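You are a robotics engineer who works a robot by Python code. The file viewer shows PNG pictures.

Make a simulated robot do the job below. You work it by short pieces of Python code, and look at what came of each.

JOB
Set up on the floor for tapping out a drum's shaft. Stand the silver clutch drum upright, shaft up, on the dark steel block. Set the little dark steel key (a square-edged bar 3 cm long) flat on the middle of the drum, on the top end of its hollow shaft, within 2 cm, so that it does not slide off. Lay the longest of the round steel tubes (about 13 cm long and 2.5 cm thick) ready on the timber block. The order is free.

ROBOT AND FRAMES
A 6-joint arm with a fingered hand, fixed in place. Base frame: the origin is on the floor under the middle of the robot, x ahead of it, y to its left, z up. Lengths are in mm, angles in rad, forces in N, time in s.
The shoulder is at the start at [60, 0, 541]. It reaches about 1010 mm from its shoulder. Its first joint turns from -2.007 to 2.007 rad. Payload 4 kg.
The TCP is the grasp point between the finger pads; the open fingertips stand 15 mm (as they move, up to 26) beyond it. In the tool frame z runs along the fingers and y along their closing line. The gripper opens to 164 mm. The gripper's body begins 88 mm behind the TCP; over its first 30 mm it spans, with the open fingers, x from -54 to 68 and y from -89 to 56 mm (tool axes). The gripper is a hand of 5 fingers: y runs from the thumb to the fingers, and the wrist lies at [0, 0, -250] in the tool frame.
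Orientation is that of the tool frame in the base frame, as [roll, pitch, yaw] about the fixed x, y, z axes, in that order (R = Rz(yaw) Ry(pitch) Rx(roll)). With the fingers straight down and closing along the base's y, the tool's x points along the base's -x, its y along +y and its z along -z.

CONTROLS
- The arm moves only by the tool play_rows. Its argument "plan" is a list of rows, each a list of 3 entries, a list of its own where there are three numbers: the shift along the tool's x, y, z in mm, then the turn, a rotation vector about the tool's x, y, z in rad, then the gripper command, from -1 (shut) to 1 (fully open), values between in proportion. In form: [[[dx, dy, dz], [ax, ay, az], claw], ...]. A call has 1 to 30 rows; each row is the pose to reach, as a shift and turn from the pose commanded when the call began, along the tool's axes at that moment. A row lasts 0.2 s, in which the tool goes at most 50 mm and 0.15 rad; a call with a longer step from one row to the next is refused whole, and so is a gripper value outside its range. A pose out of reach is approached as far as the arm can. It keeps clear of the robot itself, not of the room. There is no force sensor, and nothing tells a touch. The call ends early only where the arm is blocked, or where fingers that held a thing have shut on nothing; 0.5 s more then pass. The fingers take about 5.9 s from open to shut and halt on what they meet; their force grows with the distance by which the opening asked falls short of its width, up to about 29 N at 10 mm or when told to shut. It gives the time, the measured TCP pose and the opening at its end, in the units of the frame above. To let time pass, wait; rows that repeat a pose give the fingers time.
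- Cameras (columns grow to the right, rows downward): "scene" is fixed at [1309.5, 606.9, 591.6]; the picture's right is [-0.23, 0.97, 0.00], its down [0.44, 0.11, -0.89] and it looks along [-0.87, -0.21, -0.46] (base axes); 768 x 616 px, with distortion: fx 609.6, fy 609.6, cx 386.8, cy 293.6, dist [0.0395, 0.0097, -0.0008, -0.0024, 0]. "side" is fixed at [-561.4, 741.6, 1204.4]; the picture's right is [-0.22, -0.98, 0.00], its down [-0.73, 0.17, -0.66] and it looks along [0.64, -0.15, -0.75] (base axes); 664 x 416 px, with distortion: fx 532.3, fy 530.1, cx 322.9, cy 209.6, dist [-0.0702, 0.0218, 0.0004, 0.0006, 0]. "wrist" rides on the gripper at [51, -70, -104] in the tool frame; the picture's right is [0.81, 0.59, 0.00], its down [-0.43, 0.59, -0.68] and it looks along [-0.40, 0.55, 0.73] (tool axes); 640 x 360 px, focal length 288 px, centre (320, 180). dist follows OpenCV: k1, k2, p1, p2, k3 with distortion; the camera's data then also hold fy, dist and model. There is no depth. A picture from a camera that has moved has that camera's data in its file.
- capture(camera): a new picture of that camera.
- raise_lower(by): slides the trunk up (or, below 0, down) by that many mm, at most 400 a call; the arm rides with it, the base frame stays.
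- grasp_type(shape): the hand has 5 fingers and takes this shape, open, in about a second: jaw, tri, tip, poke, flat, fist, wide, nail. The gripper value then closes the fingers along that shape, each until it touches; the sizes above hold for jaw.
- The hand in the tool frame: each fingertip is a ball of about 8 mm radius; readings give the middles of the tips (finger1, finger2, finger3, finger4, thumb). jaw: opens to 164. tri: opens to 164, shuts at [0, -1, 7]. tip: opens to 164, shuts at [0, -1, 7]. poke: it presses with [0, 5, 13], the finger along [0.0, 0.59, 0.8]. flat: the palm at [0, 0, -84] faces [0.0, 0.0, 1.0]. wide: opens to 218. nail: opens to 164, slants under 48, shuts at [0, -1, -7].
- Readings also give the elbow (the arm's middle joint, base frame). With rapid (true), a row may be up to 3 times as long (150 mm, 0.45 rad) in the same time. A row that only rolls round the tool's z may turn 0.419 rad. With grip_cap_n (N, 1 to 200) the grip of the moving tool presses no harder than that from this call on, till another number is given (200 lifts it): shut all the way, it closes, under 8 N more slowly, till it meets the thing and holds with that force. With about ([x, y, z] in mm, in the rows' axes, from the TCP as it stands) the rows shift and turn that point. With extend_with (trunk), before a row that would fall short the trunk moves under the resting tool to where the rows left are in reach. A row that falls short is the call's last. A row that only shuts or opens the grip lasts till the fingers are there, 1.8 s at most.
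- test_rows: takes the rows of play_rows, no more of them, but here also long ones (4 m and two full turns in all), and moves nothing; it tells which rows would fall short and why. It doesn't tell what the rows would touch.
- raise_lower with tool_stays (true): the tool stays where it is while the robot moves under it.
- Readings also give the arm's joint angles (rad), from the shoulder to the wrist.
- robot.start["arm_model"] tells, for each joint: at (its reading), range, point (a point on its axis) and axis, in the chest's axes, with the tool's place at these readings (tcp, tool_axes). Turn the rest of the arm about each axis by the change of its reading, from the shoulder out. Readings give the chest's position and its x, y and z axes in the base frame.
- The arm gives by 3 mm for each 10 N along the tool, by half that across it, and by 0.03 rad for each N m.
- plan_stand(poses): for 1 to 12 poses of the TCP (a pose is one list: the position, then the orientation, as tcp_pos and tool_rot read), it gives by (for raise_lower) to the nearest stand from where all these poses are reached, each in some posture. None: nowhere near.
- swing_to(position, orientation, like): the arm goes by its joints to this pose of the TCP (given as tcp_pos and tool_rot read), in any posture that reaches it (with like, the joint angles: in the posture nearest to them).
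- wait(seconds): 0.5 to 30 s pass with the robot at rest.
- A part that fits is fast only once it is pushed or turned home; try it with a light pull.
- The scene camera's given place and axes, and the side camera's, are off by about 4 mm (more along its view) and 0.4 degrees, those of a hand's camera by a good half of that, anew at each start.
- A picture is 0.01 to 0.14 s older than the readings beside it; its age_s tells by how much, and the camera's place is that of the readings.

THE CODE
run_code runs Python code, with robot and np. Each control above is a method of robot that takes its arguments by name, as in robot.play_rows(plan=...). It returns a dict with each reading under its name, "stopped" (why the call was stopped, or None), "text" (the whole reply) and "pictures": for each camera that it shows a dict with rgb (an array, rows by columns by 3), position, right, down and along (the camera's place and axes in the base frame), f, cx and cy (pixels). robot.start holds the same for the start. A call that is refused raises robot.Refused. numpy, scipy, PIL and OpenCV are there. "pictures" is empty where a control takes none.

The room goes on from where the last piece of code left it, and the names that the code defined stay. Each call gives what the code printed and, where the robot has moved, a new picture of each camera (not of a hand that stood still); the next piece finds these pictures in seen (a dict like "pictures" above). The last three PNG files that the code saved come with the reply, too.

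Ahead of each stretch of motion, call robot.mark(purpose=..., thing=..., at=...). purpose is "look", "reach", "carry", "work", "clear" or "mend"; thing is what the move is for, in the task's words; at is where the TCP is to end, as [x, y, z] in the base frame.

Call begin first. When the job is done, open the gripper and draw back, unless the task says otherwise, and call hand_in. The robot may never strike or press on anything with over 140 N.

Request:
begin()

```text
The code runs in /workdir/runs/start0.
t: 0.0
tcp_pos: [576.5, 159.9, 347.3]
tool_rot: [-3.141, -0.001, -3.14]
grip_width: 164.1
shape: jaw
fingertips: [[85.2, -28.3, 7.4], [53.6, 72.6, 7.3], [-52.5, 73.1, 7.2], [-84.6, -28.0, 7.1], [0.0, -89.5, 7.4]]
joint angles: [-0.302, 0.51, 0.0, 1.763, 0.0, 0.869, -1.271]
elbow: [260.8, 57.8, 831.5]
trunk travel left (down, up): [-69.0, 921.0]
chest position: [0.9, 0.6, 540.0]
chest axes: [[1.0, 0.0, -0.0015], [0.0, 1.0, -0.0014], [0.0015, 0.0014, 1.0]]
at 0 s; pictures: scene, wrist, side
```

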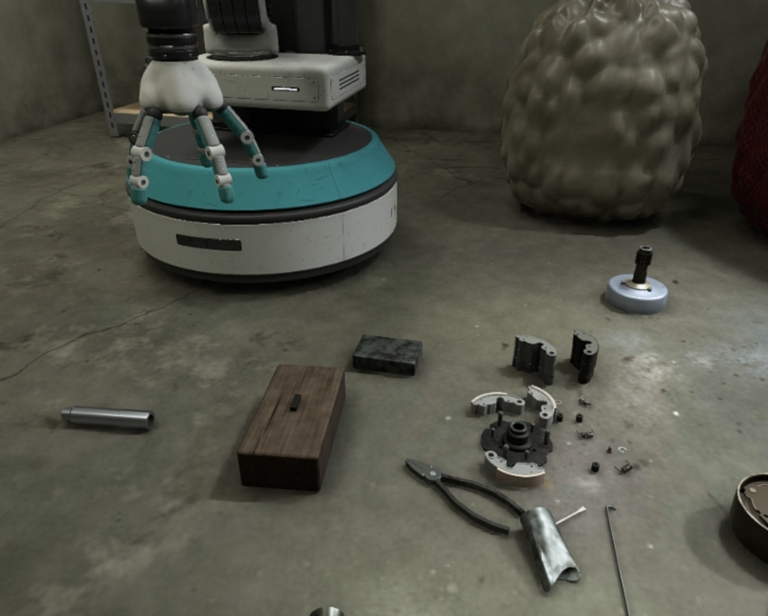

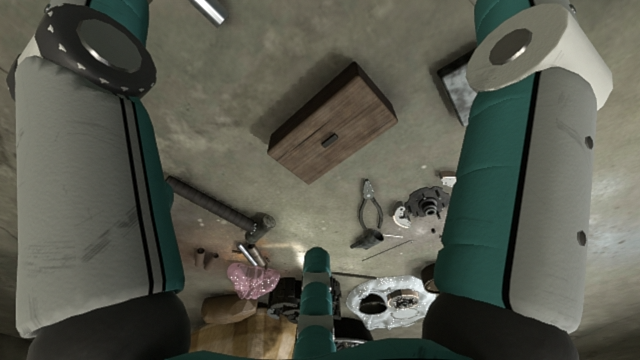

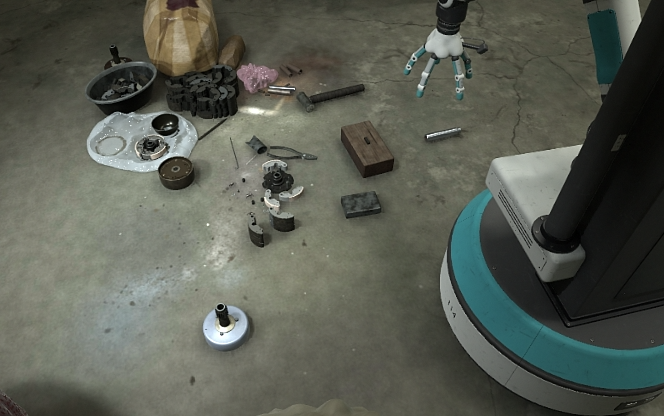

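```python
import numpy as np, cv2
from PIL import Image
print(robot.start.keys())
for k,v in robot.start.items():
    if k not in('pictures',): print(k,v)
P=robot.start['pictures']
for k,v in P.items():
    print(k,{a:b for a,b in v.items() if a!='rgb'})
def crop(p,x0,y0,x1,y1,s,name):
    im=p['rgb'][y0:y1,x0:x1]
    im=cv2.resize(im,None,fx=s,fy=s,interpolation=cv2.INTER_CUBIC)
    Image.fromarray(im).save(name)
crop(P['scene'],0,0,768,616,2,'a.png')
crop(P['side'],0,0,664,416,2.4,'b.png')
crop(P['wrist'],0,0,640,360,2.4,'c.png')
```

```text
dict_keys(['stopped', 'text', 't', 'tcp_pos', 'tool_rot', 'grip_width', 'shape', 'fingertips', 'joint angles', 'elbow', 'trunk travel left (down, up)', 'chest position', 'chest axes', 'pictures', 'arm_model'])
stopped None
text t: 0.0
tcp_pos: [576.5, 159.9, 347.3]
tool_rot: [-3.141, -0.001, -3.14]
grip_width: 164.1
shape: jaw
fingertips: [[85.2, -28.3, 7.4], [53.6, 72.6, 7.3], [-52.5, 73.1, 7.2], [-84.6, -28.0, 7.1], [0.0, -89.5, 7.4]]
joint angles: [-0.302, 0.51, 0.0, 1.763, 0.0, 0.869, -1.271]
elbow: [260.8, 57.8, 831.5]
trunk travel left (down, up): [-69.0, 921.0]
chest position: [0.9, 0.6, 540.0]
chest axes: [[1.0, 0.0, -0.0015], [0.0, 1.0, -0.0014], [0.0015, 0.0014, 1.0]]
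t 0.0
tcp_pos [576.5, 159.9, 347.3]
tool_rot [-3.141, -0.001, -3.14]
grip_width 164.1
shape jaw
fingertips [[85.2, -28.3, 7.4], [53.6, 72.6, 7.3], [-52.5, 73.1, 7.2], [-84.6, -28.0, 7.1], [0.0, -89.5, 7.4]]
joint angles [-0.302, 0.51, 0.0, 1.763, 0.0, 0.869, -1.271]
elbow [260.8, 57.8, 831.5]
trunk travel left (down, up) [-69.0, 921.0]
chest position [0.9, 0.6, 540.0]
chest axes [[1.0, 0.0, -0.0015], [0.0, 1.0, -0.0014], [0.0015, 0.0014, 1.0]]
arm_model {'at': [-0.30107, 0.50946, 0.0, 1.76261, 0.00035, 0.86882, -1.27008], 'range': [[-1.95477, 1.95477], [-0.31416, 2.70526], [0.0, 0.0], [0.03491, 2.56563], [-2.86234, 2.86234], [-1.41372, 1.41372], [-3.00197, 3.00197]], 'point': [[59.3, -0.6, -99.6], [59.2, -0.8, 0.4], [108.3, 14.4, 92.9], [255.5, 59.9, 289.8], [374.0, 96.8, 236.3], [574.8, 159.3, 59.3], [575.0, 159.5, -10.7]], 'axis': [[0.0015, 0.0014, -1.0], [-0.2966, 0.955, 0.0009], [0.0, 0.0, 0.0], [-0.2966, 0.955, 0.0009], [0.7306, 0.2275, -0.6438], [-0.2964, 0.9551, 0.0012], [0.0021, 0.0019, -1.0]], 'slides': [False, False, False, False, False, False, False], 'tcp': [575.3, 159.8, -190.7], 'tool_axes': [[-1.0, -0.0001, -0.0021], [-0.0001, 1.0, 0.0019], [0.0021, 0.0019, -1.0]]}
scene {'position': array([1309.5,  606.9,  591.6]), 'right': array([-0.2345,  0.9721,  0.    ]), 'down': array([ 0.4433,  0.1069, -0.89  ]), 'along': array([-0.8652, -0.2087, -0.456 ]), 'f': 609.6, 'cx': 386.8, 'cy': 293.6, 'fy': 609.6, 'dist': array([ 0.0395,  0.0097, -0.0008, -0.0024,  0.    ]), 'model': 'radial', 'age_s': 0.099}
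wrist {'position': array([524.2,  90.7, 451. ]), 'right': array([-8.088e-01,  5.881e-01, -8.000e-04]), 'down': array([0.433 , 0.5963, 0.6759]), 'along': array([ 0.3979,  0.5463, -0.737 ]), 'f': 288.4, 'cx': 320.0, 'cy': 180.0, 'age_s': 0.025}
side {'position': array([-561.4,  741.6, 1204.4]), 'right': array([-0.2204, -0.9754,  0.    ]), 'down': array([-0.7334,  0.1657, -0.6593]), 'along': array([ 0.6431, -0.1453, -0.7519]), 'f': 532.3, 'cx': 322.9, 'cy': 209.6, 'fy': 530.1, 'dist': array([-0.0702,  0.0218,  0.0004,  0.0006,  0.    ]), 'model': 'radial', 'age_s': 0.122}
at 0 s; pictures: a.png, b.png, c.png
```

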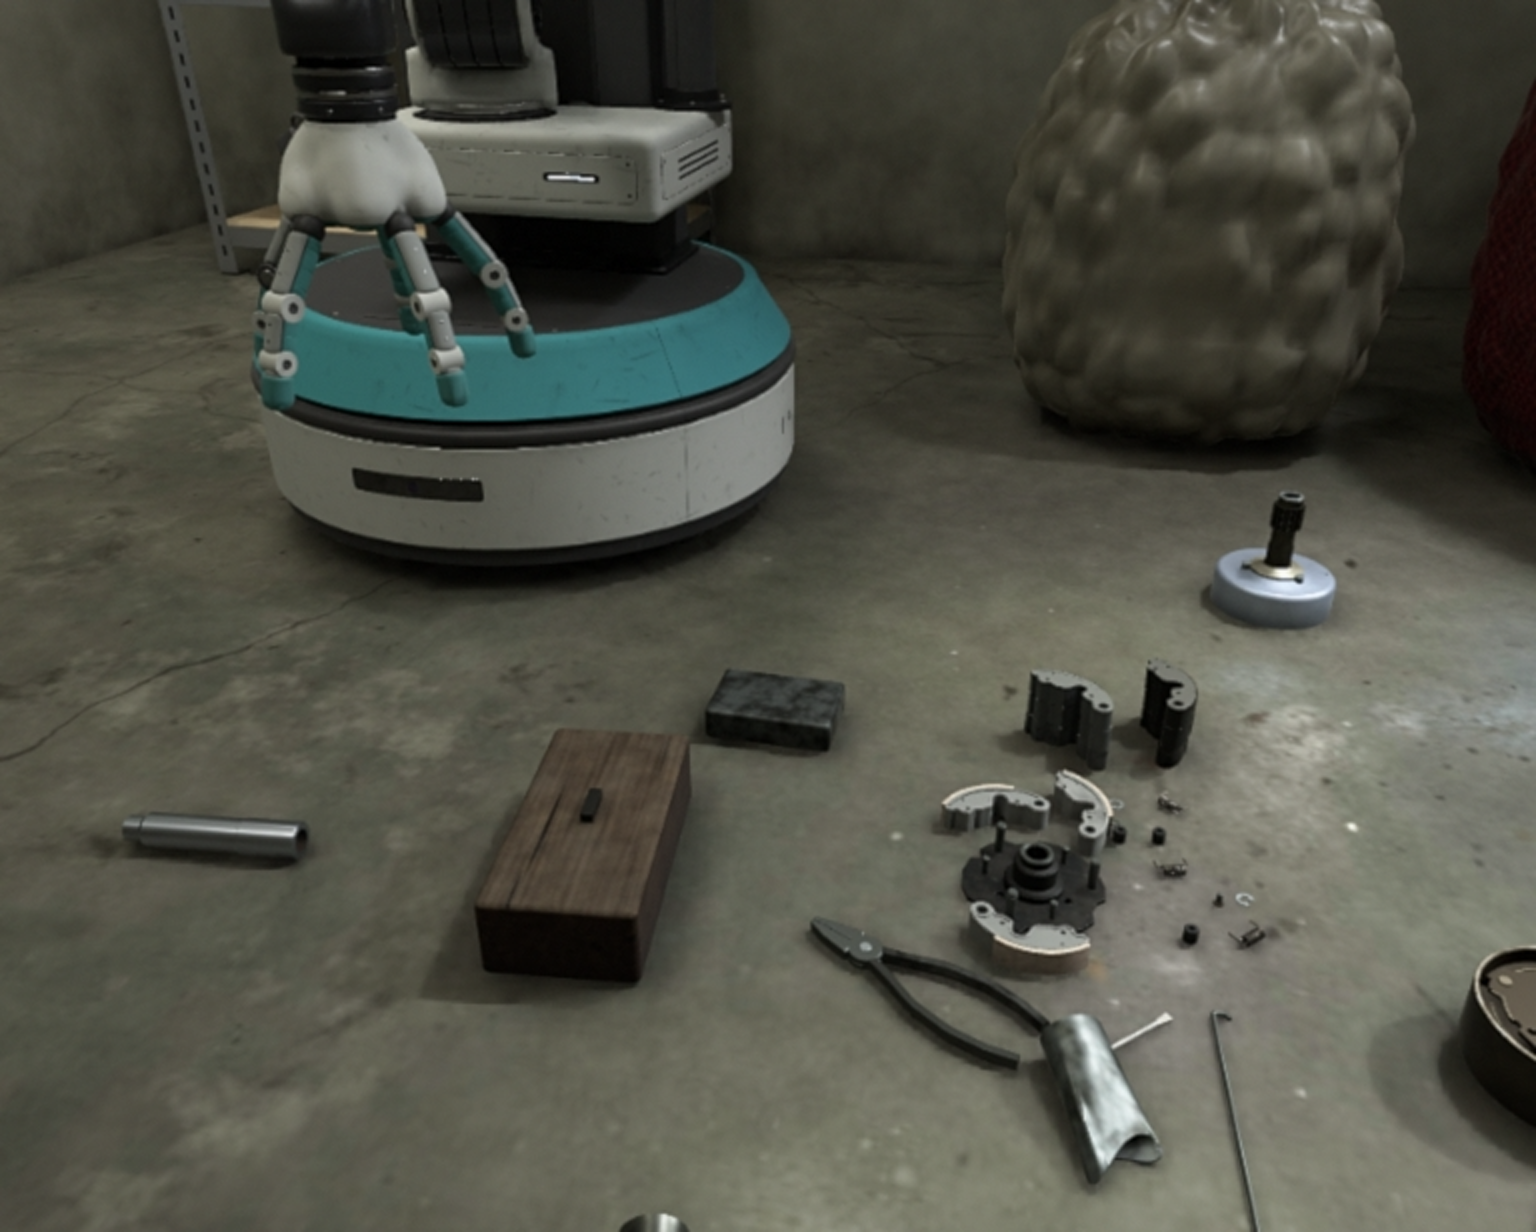

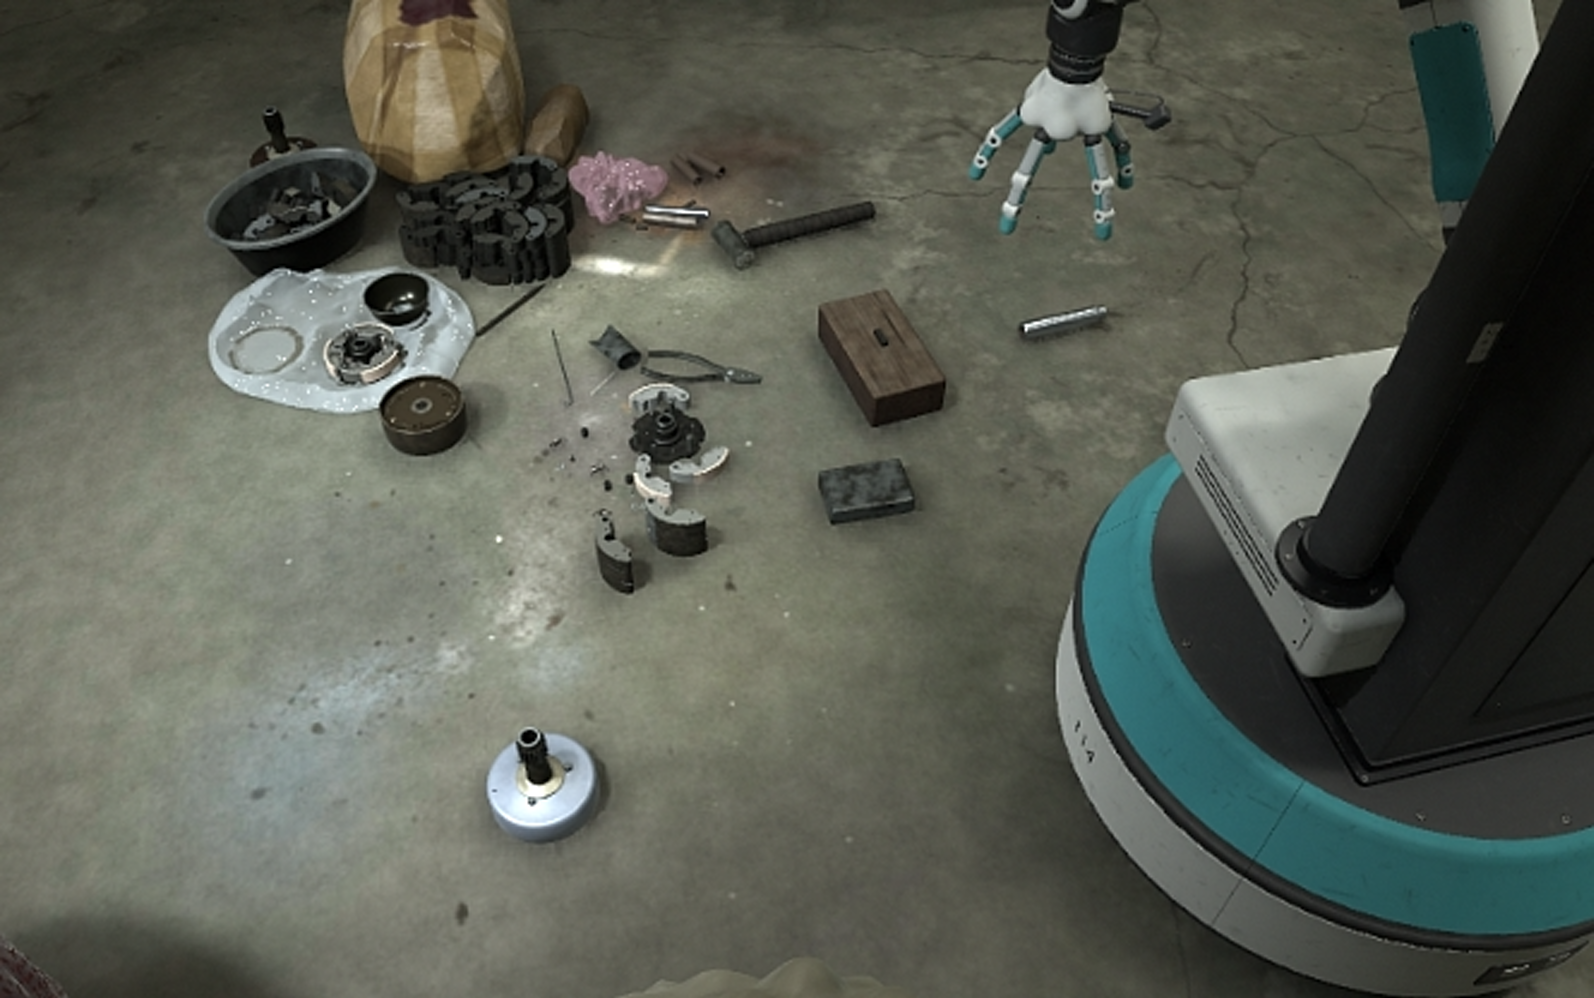

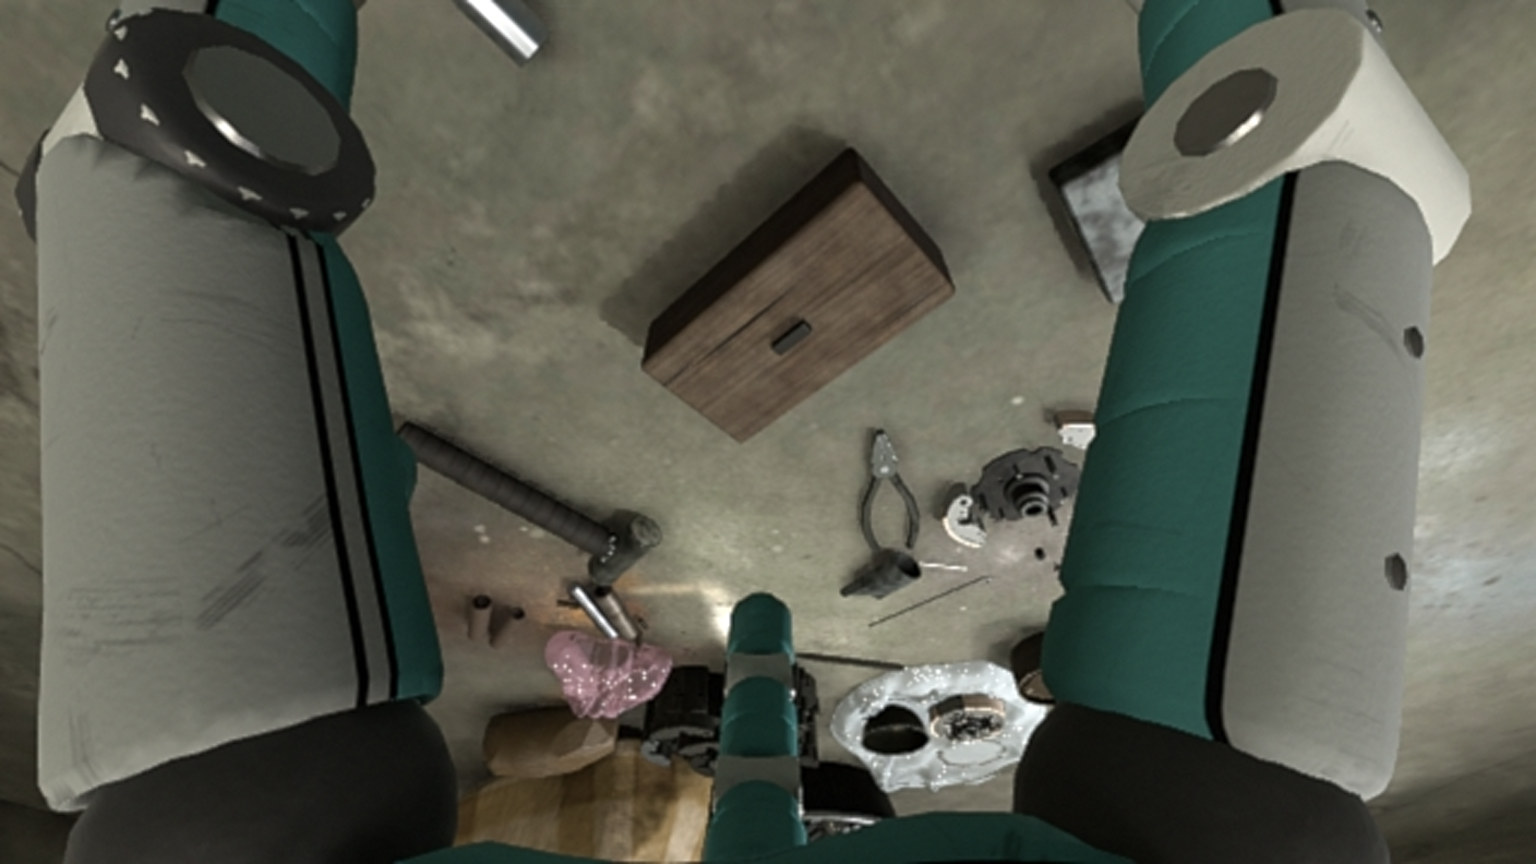

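```python
def Kof(p):
    return np.array([[p['f'],0,p['cx']],[0,p.get('fy',p['f']),p['cy']],[0,0,1.]])
def Rof(p):
    R=np.array([p['right'],p['down'],p['along']],float)
    U,S,Vt=np.linalg.svd(R); return U@Vt
def Dof(p): return np.array(p.get('dist',np.zeros(5)),float)
def ray(p,u,v):
    x=cv2.undistortPoints(np.array([[[u,v]]],float),Kof(p),Dof(p))[0,0]
    d=Rof(p).T@np.array([x[0],x[1],1.]); return np.array(p['position'],float),d/np.linalg.norm(d)
def onz(p,u,v,z):
    o,d=ray(p,u,v); return o+d*(z-o[2])/d[2]
def proj(p,X):
    X=np.atleast_2d(np.array(X,float)); Xc=(X-p['position'])@Rof(p).T
    uv,_=cv2.projectPoints(Xc,np.zeros(3),np.zeros(3),Kof(p),Dof(p)); return uv[:,0]
def tri(*obs):
    A=np.zeros((3,3));b=np.zeros(3)
    for p,u,v in obs:
        o,d=ray(p,u,v);M=np.eye(3)-np.outer(d,d);A+=M;b+=M@o
    X=np.linalg.solve(A,b)
    return X,[np.round(proj(p,X)[0]-[u,v],1) for p,u,v in obs]
def zoom(p,x0,y0,x1,y1,s,gamma=1.0,step=10,pts=None):
    im=p['rgb'][y0:y1,x0:x1].astype(float)/255
    im=(np.clip(im**gamma,0,1)*255).astype(np.uint8)
    im=cv2.resize(im,None,fx=s,fy=s,interpolation=cv2.INTER_CUBIC).copy()
    for x in range((x0+step-1)//step*step,x1,step):
        X=int((x-x0+.5)*s); cv2.line(im,(X,0),(X,8),(255,255,0),1); cv2.putText(im,str(x),(X-12,20),0,0.4,(255,255,0),1)
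    for y in range((y0+step-1)//step*step,y1,step):
        Y=int((y-y0+.5)*s); cv2.line(im,(0,Y),(8,Y),(255,255,0),1); cv2.putText(im,str(y),(10,Y+4),0,0.4,(255,255,0),1)
    if pts is not None:
        for u,v in pts:
            cv2.circle(im,(int(round((u-x0+.5)*s)),int(round((v-y0+.5)*s))),1,(255,0,0),-1)
    return im
def save(name,*ims):
    h=max(i.shape[0] for i in ims)
    Image.fromarray(np.hstack([np.pad(i,((0,h-i.shape[0]),(0,4),(0,0))) for i in ims])).save(name)
np.set_printoptions(precision=3,suppress=True)
S,D,W=P['scene'],P['side'],P['wrist']
save('a.png',zoom(S,595,235,680,325,9,.7),zoom(D,190,290,265,365,10,.7))
save('b.png',zoom(S,345,325,435,385,9,.6),zoom(D,330,180,395,230,12,.6))
save('c.png',zoom(S,225,355,355,500,6,.7),zoom(D,330,110,405,190,10,.7))
```

```text
at 0 s; pictures: a.png, b.png, c.png
```

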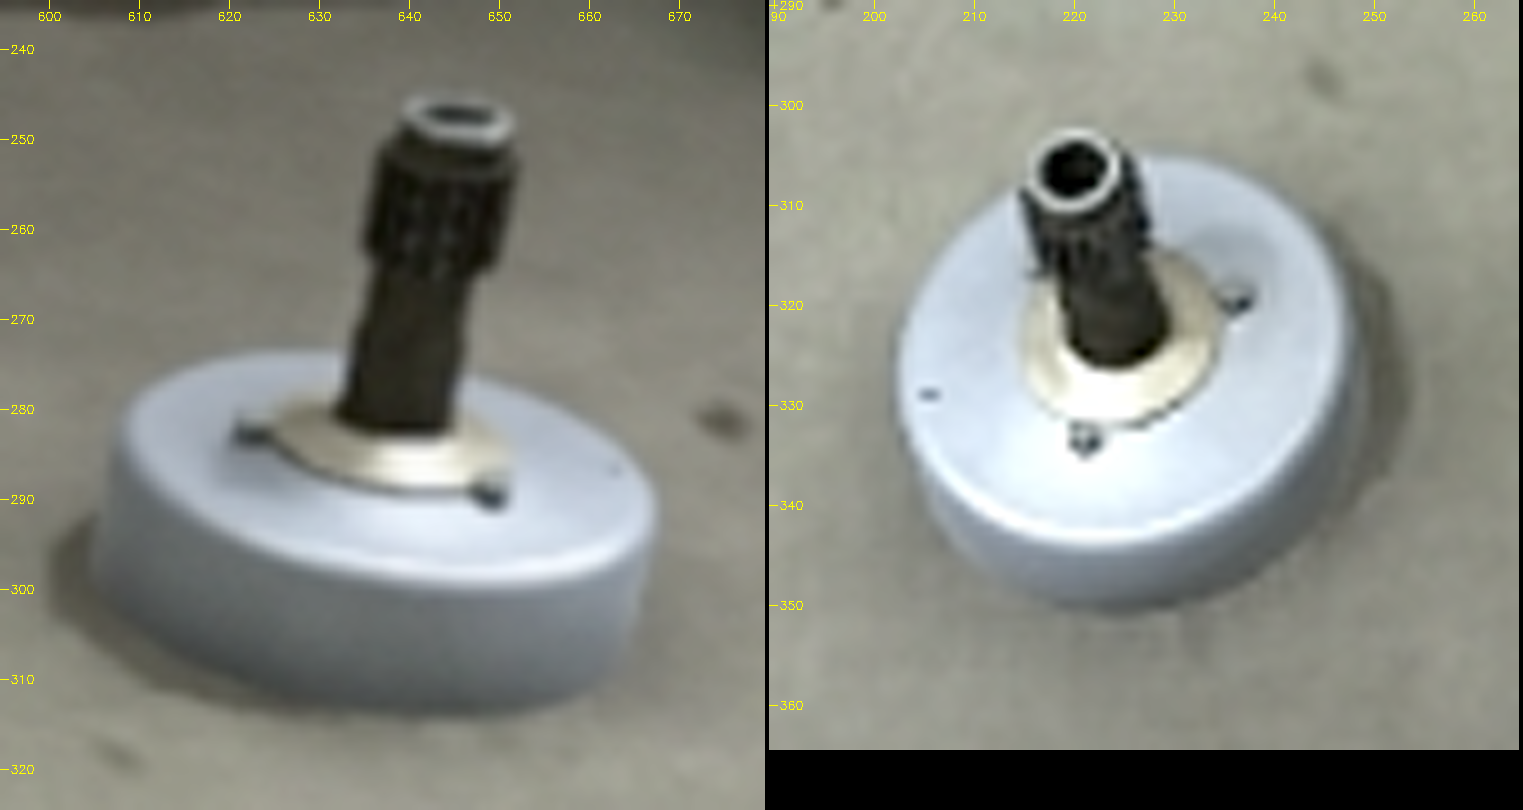

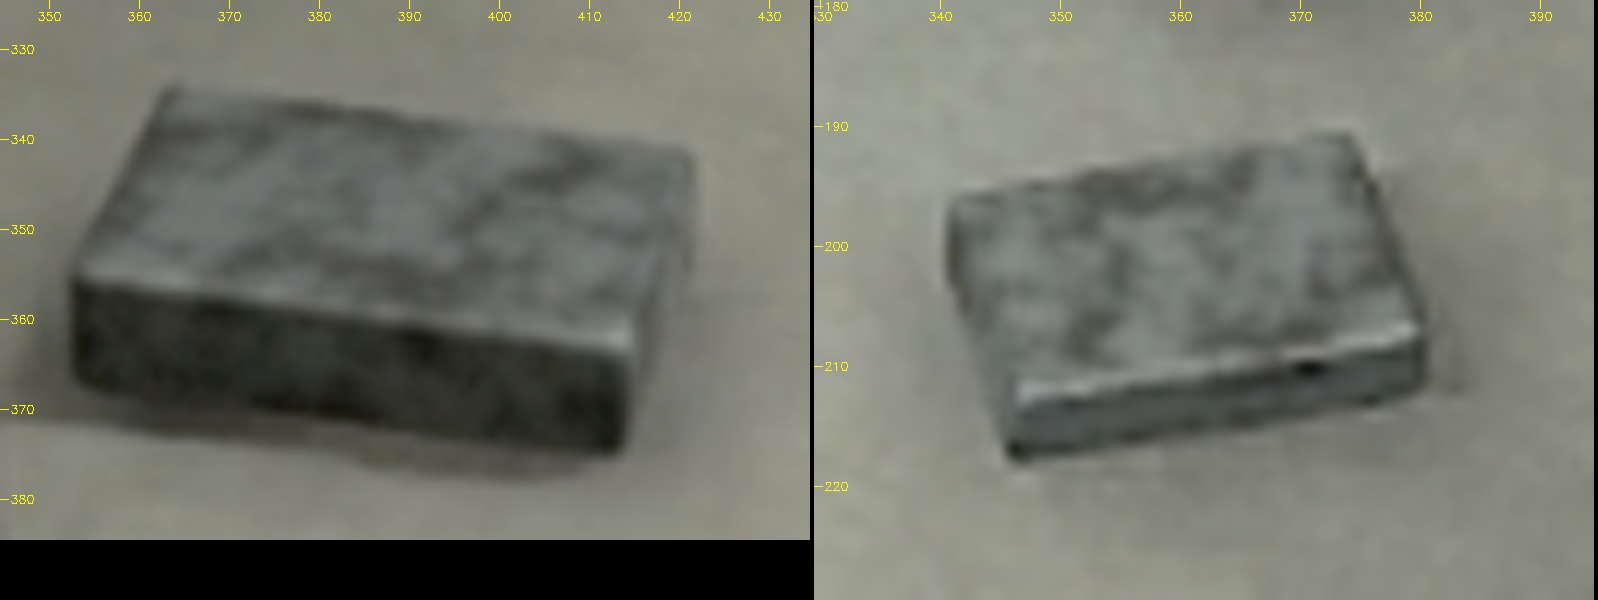

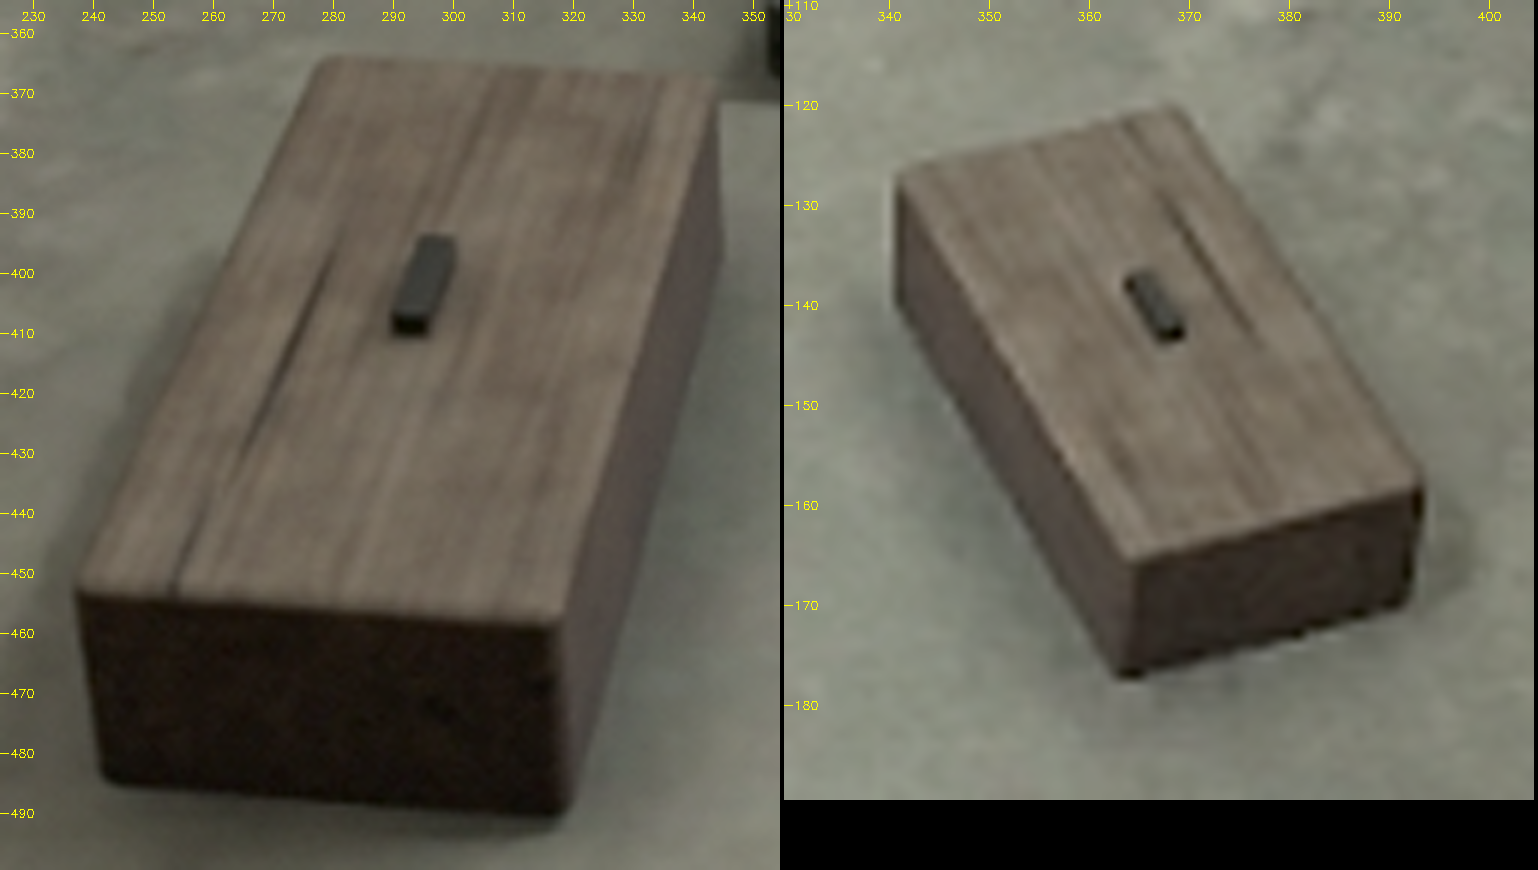

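```python
save('a.png',zoom(S,50,395,165,445,8,.7),zoom(D,415,118,475,152,11,.7))
save('b.png',zoom(D,255,55,320,105,11,.7),zoom(W,180,225,280,285,8,.7))
save('c.png',zoom(W,260,55,405,190,7,.7),zoom(W,425,40,480,135,7,.7))
```

```text
at 0 s; pictures: a.png, b.png, c.png
```

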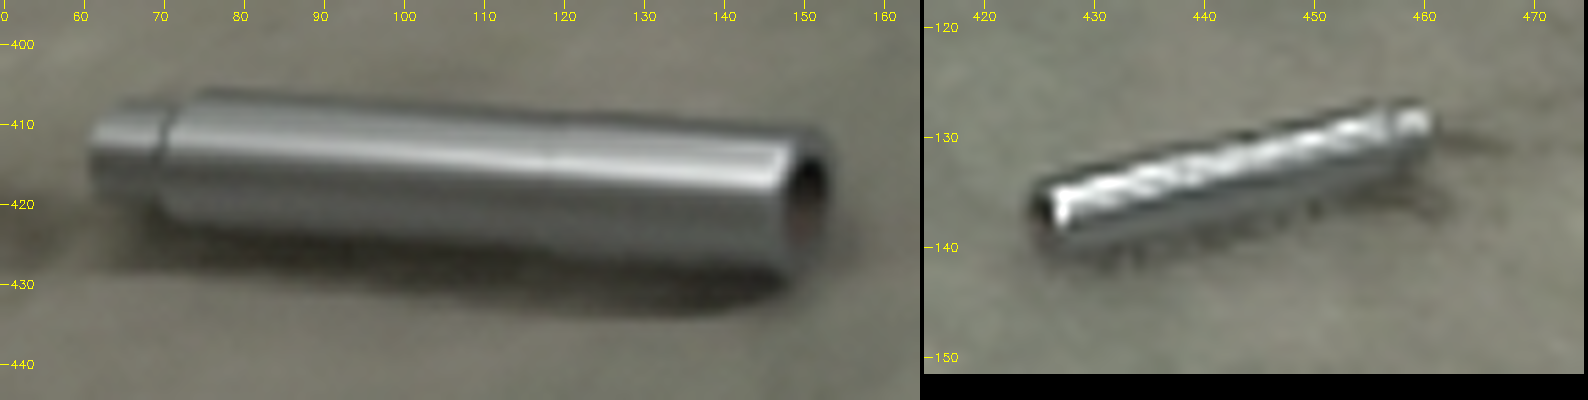

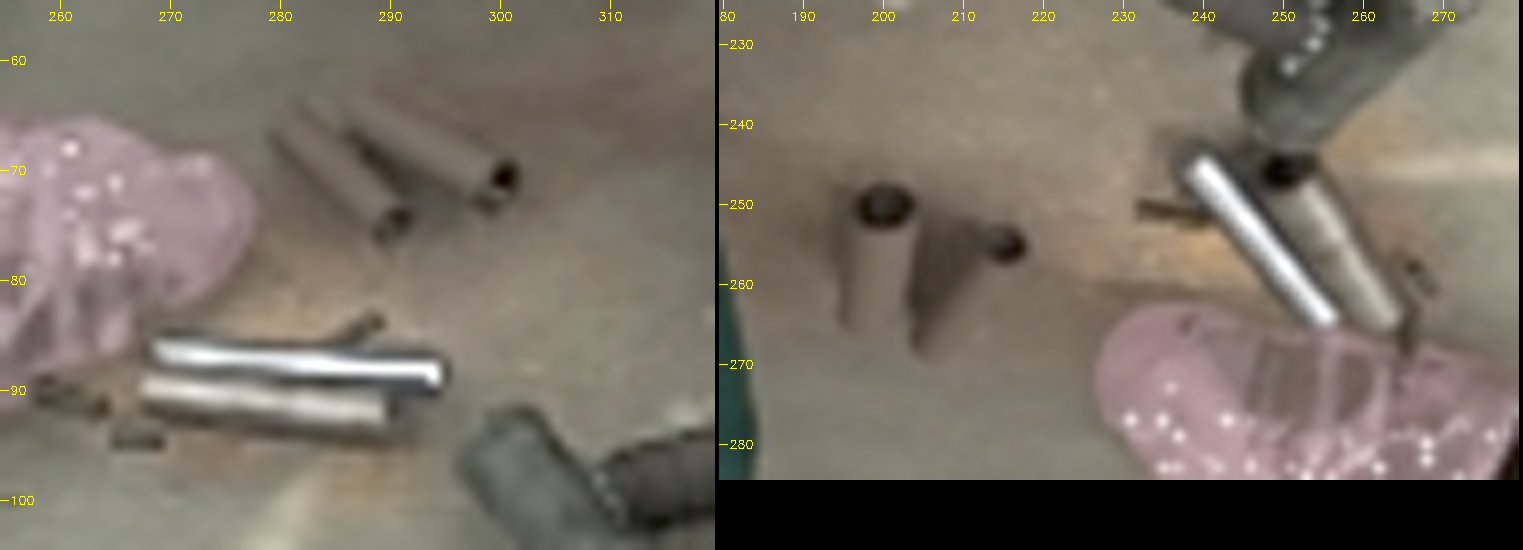

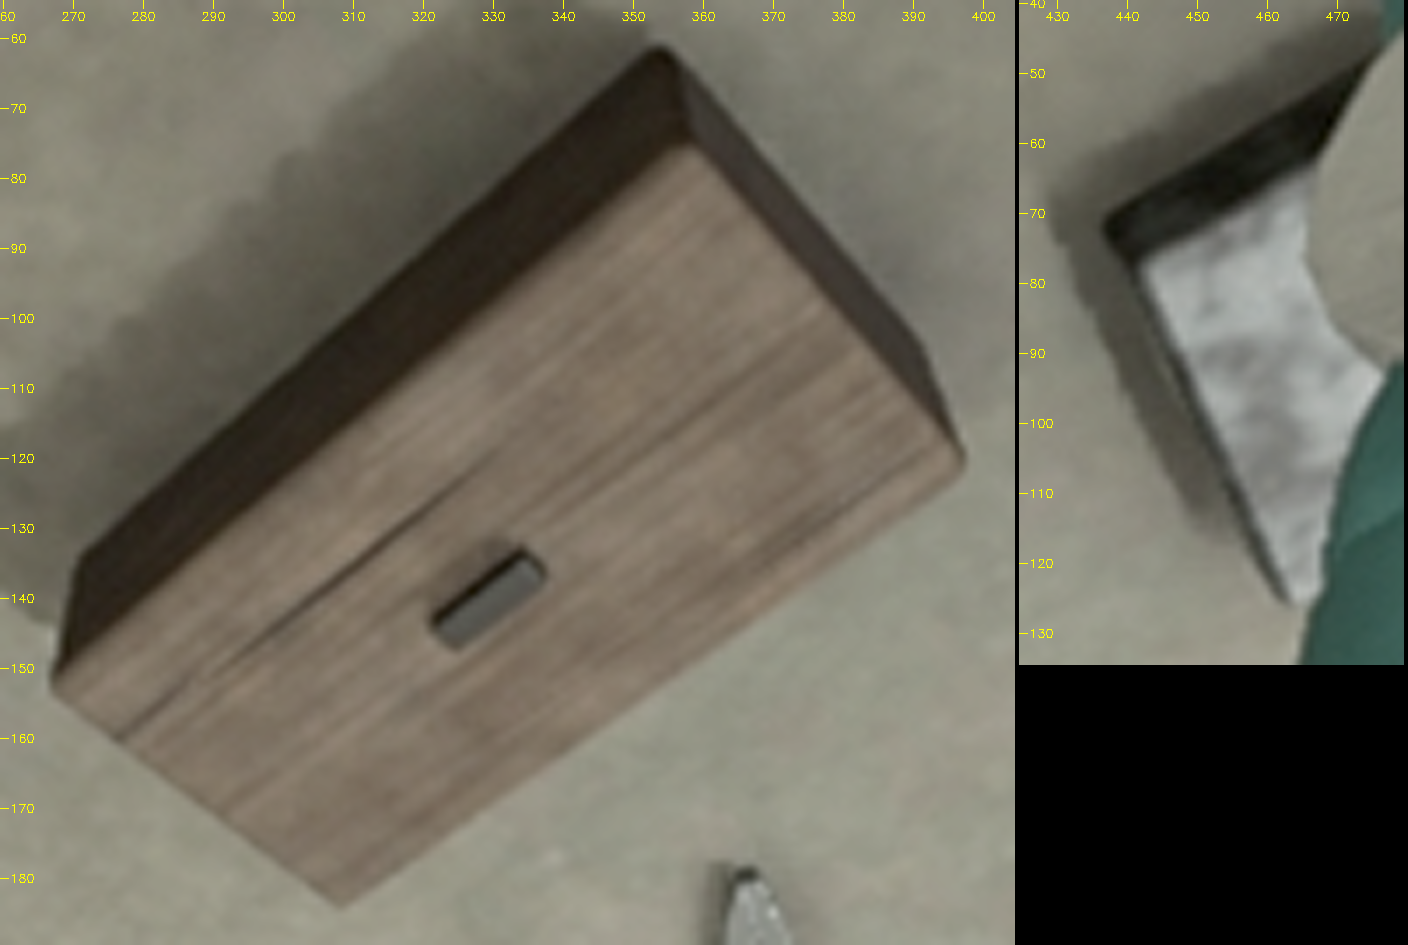

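```python
obs={
'T00':[(S,278,363.7),(D,393.5,157.3),(W,357.5,75)],
'T01':[(S,344.5,367.3),(D,364,165.6),(W,398,121)],
'T11':[(S,318.3,458.5),(D,340.5,126.5),(W,308,184.7)],
'T10':[(S,237,452.7),(D,368.7,119.5),(W,266.5,153)],
'B00':[(S,363,334),(D,380.5,207)],
'B01':[(S,422,341.3),(D,346,212.7)],
'B11':[(S,415,363),(D,340.5,196),(W,463.5,126.3)],
'B10':[(S,352.3,355),(D,374.3,190.3),(W,441.5,77.5)],
'key':[(S,295.2,400.3),(D,366.6,139.5),(W,329.7,140.5)],
'shaft':[(S,645.3,247.5),(D,220,306.3)],
'riv1':[(S,622.5,282.3),(D,236,319)],
'riv2':[(S,648.8,289),(D,216,316)],
'tubeA':[(S,150.3,419.5),(D,425.3,137)],
'tubeB':[(S,62.5,413.5),(D,460,129.5)],
}
for k,o in obs.items(): print(k,*tri(*o))
for n,a,b in [('t1',(268.5,86.3),(295,88.5)),('t2',(267.5,90),(291,92)),('t3',(280,66),(290.5,74.5)),('t4',(283,63),(300.5,70.5))]:
    A=onz(D,*a,10);B=onz(D,*b,10);print(n,A,B,np.linalg.norm(A-B))
print(onz(S,150.3,419.5,12.5),onz(S,62.5,413.5,12.5))
print(onz(D,425.3,137,12.5),onz(D,460,129.5,12.5))
print('floor', onz(S,241,485.5,0),onz(S,319.5,491,0),onz(D,363.3,177.7,0),onz(D,392,169.7,0),onz(W,354,60.5,0),onz(W,270.7,134,0))
print('floor', onz(S,352.7,367.7,0),onz(S,413.7,375.7,0),onz(D,346,218.3,0),onz(D,380.3,212.3,0),onz(W,436,71.3,0))
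```

```text
T00 [578.264 255.281  61.771] [array([-1.1,  0.7]), array([0.7, 0.4]), array([1.1, 2.5])]
T01 [563.949 356.449  60.367] [array([-2.3,  1.3]), array([0.3, 0.4]), array([1.9, 2.3])]
T11 [761.686 382.686  59.245] [array([-3.3,  0.9]), array([0. , 0.7]), array([1.3, 1.8])]
T10 [774.29  280.882  60.053] [array([-2.2,  0.2]), array([0.3, 0.9]), array([0.6, 2. ])]
B00 [413.137 347.439  33.117] [array([0.2, 0.1]), array([ 0.1, -0. ])]
B01 [413.258 453.131  33.607] [array([-0.4, -0.1]), array([-0.2,  0.1])]
B11 [482.04  451.376  30.156] [array([-2.2,  1.2]), array([0.1, 0.6]), array([1.5, 2.2])]
B10 [482.341 345.104  30.704] [array([-1.5,  0.7]), array([0.3, 0.4]), array([1.2, 2.1])]
key [668.658 318.274  69.228] [array([-1.9,  0.7]), array([0.5, 0.7]), array([1.1, 2.3])]
shaft [119.799 835.753 127.127] [array([-1.2,  0. ]), array([-0.9, -0. ])]
riv1 [123.552 807.016  50.39 ] [array([-0.9, -0. ]), array([-0.7,  0. ])]
riv2 [142.737 854.127  50.131] [array([-0.8, -0. ]), array([-0.6, -0. ])]
tubeA [695.267 103.585  19.127] [array([-0.5, -0.3]), array([-0.2,  0.1])]
tubeB [709.534 -29.551  17.112] [array([0.1, 0. ]), array([ 0., -0.])]
t1 [1111.292  574.095   10.   ] [1075.047  479.209   10.   ] 101.57278343987325
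t2 [1088.919  581.316   10.   ] [1056.799  497.803   10.   ] 89.47646951863229
t3 [1235.434  509.196   10.   ] [1168.69   479.274   10.   ] 73.14353793121326
t4 [1253.605  494.06    10.   ] [1186.667  436.339   10.   ] 88.38769590775905
[688.528  98.761  12.5  ] [704.667 -34.802  12.5  ]
[702.853  99.168  12.5  ] [714.389 -32.435  12.5  ]
floor [768.979 279.97    0.   ] [754.813 383.308   0.   ] [572.532 353.731   0.   ] [587.336 253.458   0.   ] [578.818 254.115   0.   ] [773.624 277.939   0.   ]
floor [472.363 344.707   0.   ] [471.31  451.377   0.   ] [419.997 449.596   0.   ] [420.265 343.386   0.   ] [483.028 344.419   0.   ]
at 0 s; pictures: none, as the robot has not moved
```

```python
from scipy.spatial.transform import Rotation as Rot
def ortho(p,x0,x1,y0,y1,z=0,res=1.5):
    xs=np.arange(x1,x0,-res);ys=np.arange(y1,y0,-res)
    X,Y=np.meshgrid(xs,ys,indexing='ij')
    pts=np.stack([X.ravel(),Y.ravel(),np.full(X.size,z)],1)
    Xc=(pts-p['position'])@Rof(p).T
    x=Xc[:,0]/Xc[:,2];y=Xc[:,1]/Xc[:,2];k1,k2,p1,p2,k3=Dof(p);r2=x*x+y*y
    f=1+k1*r2+k2*r2*r2
    xd=x*f+2*p1*x*y+p2*(r2+2*x*x);yd=y*f+p1*(r2+2*y*y)+2*p2*x*y
    K=Kof(p);u=xd*K[0,0]+K[0,2];v=yd*K[1,1]+K[1,2];u[Xc[:,2]<0]=-10
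    return cv2.remap(p['rgb'],u.reshape(X.shape).astype('f4'),v.reshape(X.shape).astype('f4'),cv2.INTER_CUBIC)
save('a.png',ortho(S,-100,1000,-100,1000),ortho(D,-100,1000,-100,1000))
def Rt(r): return Rot.from_euler('xyz',r['tool_rot']).as_matrix()
def tips(r): return np.array(r['fingertips'])@Rt(r).T+np.array(r['tcp_pos'])
r0=robot.start
save('b.png',zoom(S,115,130,280,215,6,.7,pts=proj(S,tips(r0))),zoom(D,395,50,480,110,8,.7,pts=proj(D,tips(r0))))
print(proj(S,tips(r0)),proj(D,tips(r0)),proj(W,tips(r0)))
```

```text
[[206.594 167.286]
 [260.819 177.999]
 [226.9   201.238]
 [140.577 202.646]
 [136.259 180.246]] [[458.465  96.896]
 [418.933  94.755]
 [405.929  72.625]
 [435.513  62.122]
 [466.932  76.164]] [[480.478 -25.836]
 [473.741 196.139]
 [318.792 259.127]
 [163.139 196.362]
 [149.174 -22.92 ]]
at 0 s; pictures: a.png, b.png
```

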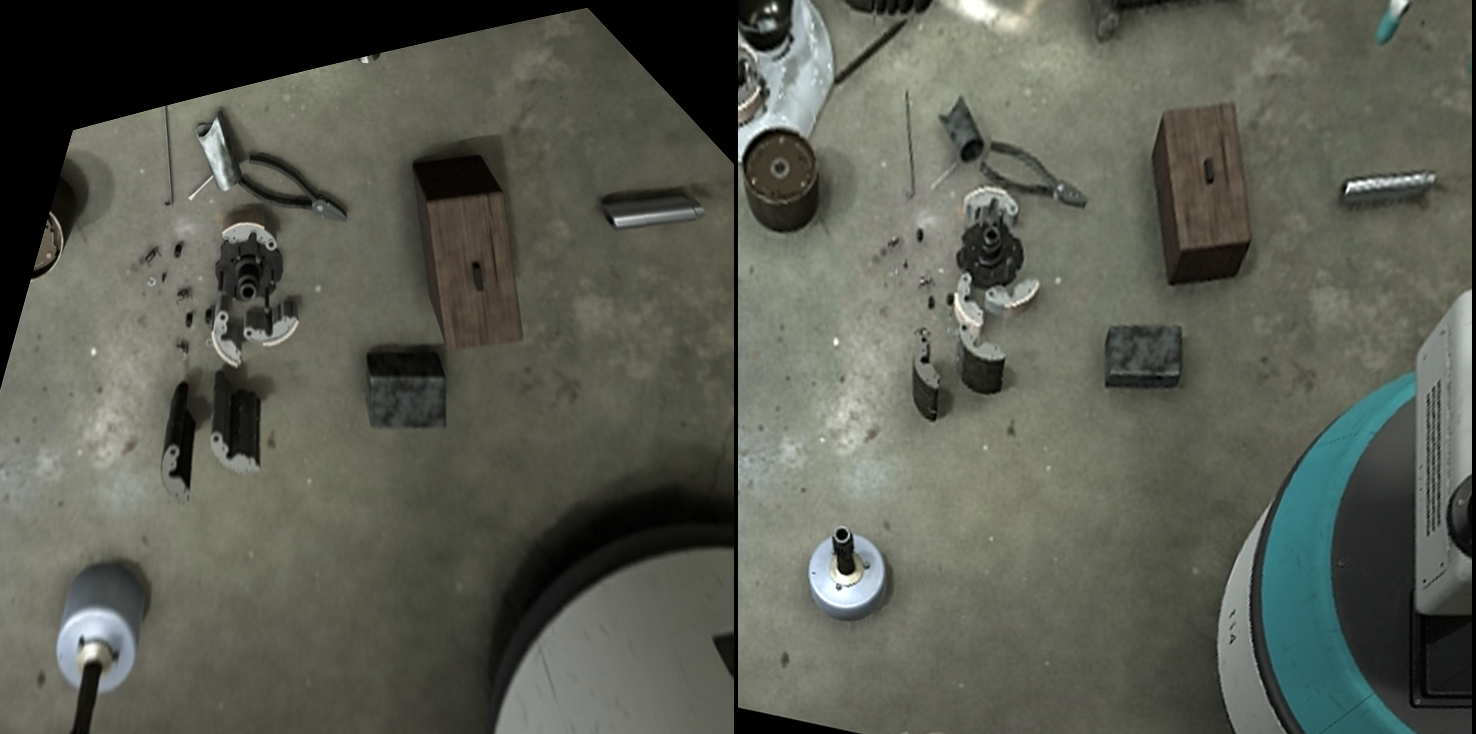

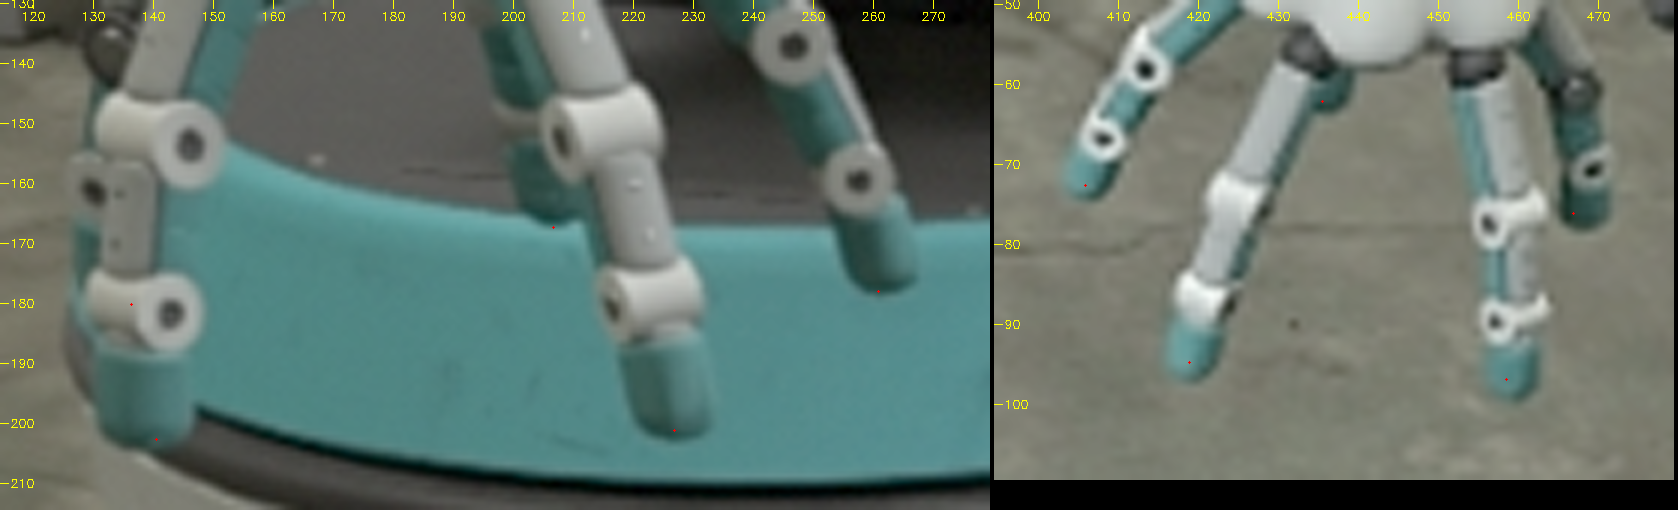

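```python
def hp(im):
    g=cv2.cvtColor(im,cv2.COLOR_RGB2GRAY).astype('f4')
    g=np.log(g+10)
    return cv2.GaussianBlur(g,(0,0),1.5)-cv2.GaussianBlur(g,(0,0),9)
def floormatch(A,B,box=(-150,1000,-150,1000),res=1.5,h=22,sr=16,thr=.75,stride=30):
    oa=ortho(A,*box,res=res);ob=ortho(B,*box,res=res);a=hp(oa);b=hp(ob);out=[]
    for i in range(h+sr,a.shape[0]-h-sr,stride):
        for j in range(h+sr,a.shape[1]-h-sr,stride):
            t=a[i-h:i+h+1,j-h:j+h+1];s=b[i-h-sr:i+h+sr+1,j-h-sr:j+h+sr+1]
            if t.std()>.07 or b[i-h:i+h+1,j-h:j+h+1].std()>.07 or t.std()<.005 or s.std()<.005: continue
            if oa[i-h:i+h+1,j-h:j+h+1].max(2).min()==0 or ob[i-h:i+h+1,j-h:j+h+1].max(2).min()==0: continue
            c=cv2.matchTemplate(s,t,cv2.TM_CCOEFF_NORMED);_,m,_,(x,y)=cv2.minMaxLoc(c)
            if m<thr or x in(0,2*sr) or y in (0,2*sr): continue
            dx=(c[y,x-1]-c[y,x+1])/(2*(c[y,x-1]-2*m+c[y,x+1]));dy=(c[y-1,x]-c[y+1,x])/(2*(c[y-1,x]-2*m+c[y+1,x]))
            XA=np.array([box[1]-i*res,box[3]-j*res,0]);XB=XA-np.array([y+dy-sr,x+dx-sr,0])*res
            out.append((XA,XB,m,proj(A,XA)[0],proj(B,XB)[0]))
    return out
mSD=floormatch(S,D);mSW=floormatch(S,W);mDW=floormatch(D,W)
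for m in (mSD,mSW,mDW):
    print(len(m))
    for x in m[::max(1,len(m)//20)]: print(x[0],x[1]-x[0],round(x[2],2))
```

```text
142
[898. 268.   0.] [ 7.736 -2.909  0.   ] 0.8
[853. 178.   0.] [ 7.13  -1.685  0.   ] 0.97
[808. 178.   0.] [ 7.678 -0.848  0.   ] 0.94
[763. 178.   0.] [ 7.788 -0.192  0.   ] 0.92
[673. 448.   0.] [12.465 -1.018  0.   ] 0.9
[628. 133.   0.] [10.357  0.672  0.   ] 0.94
[583. 178.   0.] [10.872  0.852  0.   ] 0.92
[538. 853.   0.] [13.479 -6.142  0.   ] 0.98
[538.  43.   0.] [12.139  3.34   0.   ] 0.98
[493. 178.   0.] [13.296  2.183  0.   ] 0.89
[448. 538.   0.] [14.602 -2.443  0.   ] 0.81
[403. 898.   0.] [16.342 -7.068  0.   ] 0.98
[403. 178.   0.] [15.312  2.996  0.   ] 0.98
[358. 268.   0.] [16.672  1.86   0.   ] 0.93
[313. 538.   0.] [18.382 -1.843  0.   ] 0.96
[313. 223.   0.] [17.8    3.182  0.   ] 0.94
[268. 448.   0.] [19.684 -0.517  0.   ] 0.94
[223. 763.   0.] [20.961 -5.603  0.   ] 0.92
[223. 403.   0.] [20.658  0.655  0.   ] 0.92
[178. 583.   0.] [22.584 -2.368  0.   ] 0.93
[133. 718.   0.] [23.199 -4.124  0.   ] 0.84
31
[898. 268.   0.] [ 1.331 -5.345  0.   ] 0.8
[898. 223.   0.] [ 1.207 -4.693  0.   ] 0.99
[898. 178.   0.] [-0.195 -2.552  0.   ] 0.78
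[853. 448.   0.] [ 2.054 -6.66   0.   ] 0.79
[853. 403.   0.] [ 2.228 -6.162  0.   ] 0.96
[853. 358.   0.] [ 2.572 -5.803  0.   ] 0.94
[853. 313.   0.] [ 2.565 -5.301  0.   ] 0.91
[853. 268.   0.] [ 1.851 -4.957  0.   ] 0.98
[853. 223.   0.] [ 1.81  -4.051  0.   ] 0.99
[853. 178.   0.] [ 1.667 -3.924  0.   ] 0.99
[808. 583.   0.] [ 4.19  -7.706  0.   ] 0.94
[808. 538.   0.] [ 2.781 -7.182  0.   ] 0.97
[808. 493.   0.] [ 3.115 -6.785  0.   ] 0.98
[808. 223.   0.] [ 2.425 -3.95   0.   ] 0.98
[808. 178.   0.] [ 2.261 -3.52   0.   ] 0.98
[808. 133.   0.] [ 1.539 -1.956  0.   ] 0.8
[763. 808.   0.] [ 4.717 -9.436  0.   ] 0.8
[763. 493.   0.] [ 4.106 -6.107  0.   ] 0.95
[763. 178.   0.] [ 2.898 -2.855  0.   ] 0.98
[763. 133.   0.] [ 2.976 -2.561  0.   ] 0.98
[718. 808.   0.] [ 5.133 -8.244  0.   ] 0.82
[718. 178.   0.] [ 3.859 -2.464  0.   ] 0.98
[673. 448.   0.] [ 8.273 -3.987  0.   ] 0.79
[673. 178.   0.] [ 5.054 -1.899  0.   ] 0.99
[628. 538.   0.] [ 6.392 -5.19   0.   ] 0.98
[628. 493.   0.] [ 6.469 -5.167  0.   ] 0.96
[628. 448.   0.] [ 7.097 -3.512  0.   ] 0.9
[583. 493.   0.] [ 7.675 -5.078  0.   ] 0.98
[583. 448.   0.] [ 7.315 -4.071  0.   ] 0.93
[538. 493.   0.] [ 9.008 -5.327  0.   ] 0.78
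[538. 448.   0.] [ 8.219 -3.903  0.   ] 0.95
43
[943. 538.   0.] [-6.305 -3.771  0.   ] 0.95
[943. 313.   0.] [-6.415 -3.186  0.   ] 0.89
[943. 223.   0.] [-6.685 -1.841  0.   ] 0.88
[898. 493.   0.] [-5.959 -3.434  0.   ] 0.8
[898. 358.   0.] [-5.831 -2.836  0.   ] 0.95
[898. 268.   0.] [-5.993 -2.602  0.   ] 0.97
[898. 178.   0.] [-6.382 -1.742  0.   ] 0.92
[853. 583.   0.] [-5.915 -3.586  0.   ] 0.96
[853. 493.   0.] [-5.923 -3.309  0.   ] 0.97
[853. 403.   0.] [-5.478 -3.153  0.   ] 0.82
[853. 178.   0.] [-6.043 -2.157  0.   ] 0.97
[808. 808.   0.] [-5.8   -4.409  0.   ] 0.93
[808. 493.   0.] [-5.74  -3.097  0.   ] 0.98
[808. 178.   0.] [-4.95  -2.669  0.   ] 0.96
[763. 808.   0.] [-5.989 -3.661  0.   ] 0.95
[763. 223.   0.] [-5.544 -1.504  0.   ] 0.81
[763. 133.   0.] [-4.449 -2.431  0.   ] 0.94
[718. 178.   0.] [-4.972 -2.15   0.   ] 0.93
[673. 178.   0.] [-4.689 -2.076  0.   ] 0.94
[628. 448.   0.] [-4.34  -1.705  0.   ] 0.89
[583. 448.   0.] [-4.504 -2.304  0.   ] 0.94
[538. 268.   0.] [-2.878 -0.359  0.   ] 0.88
at 0 s; pictures: none, as the robot has not moved
```

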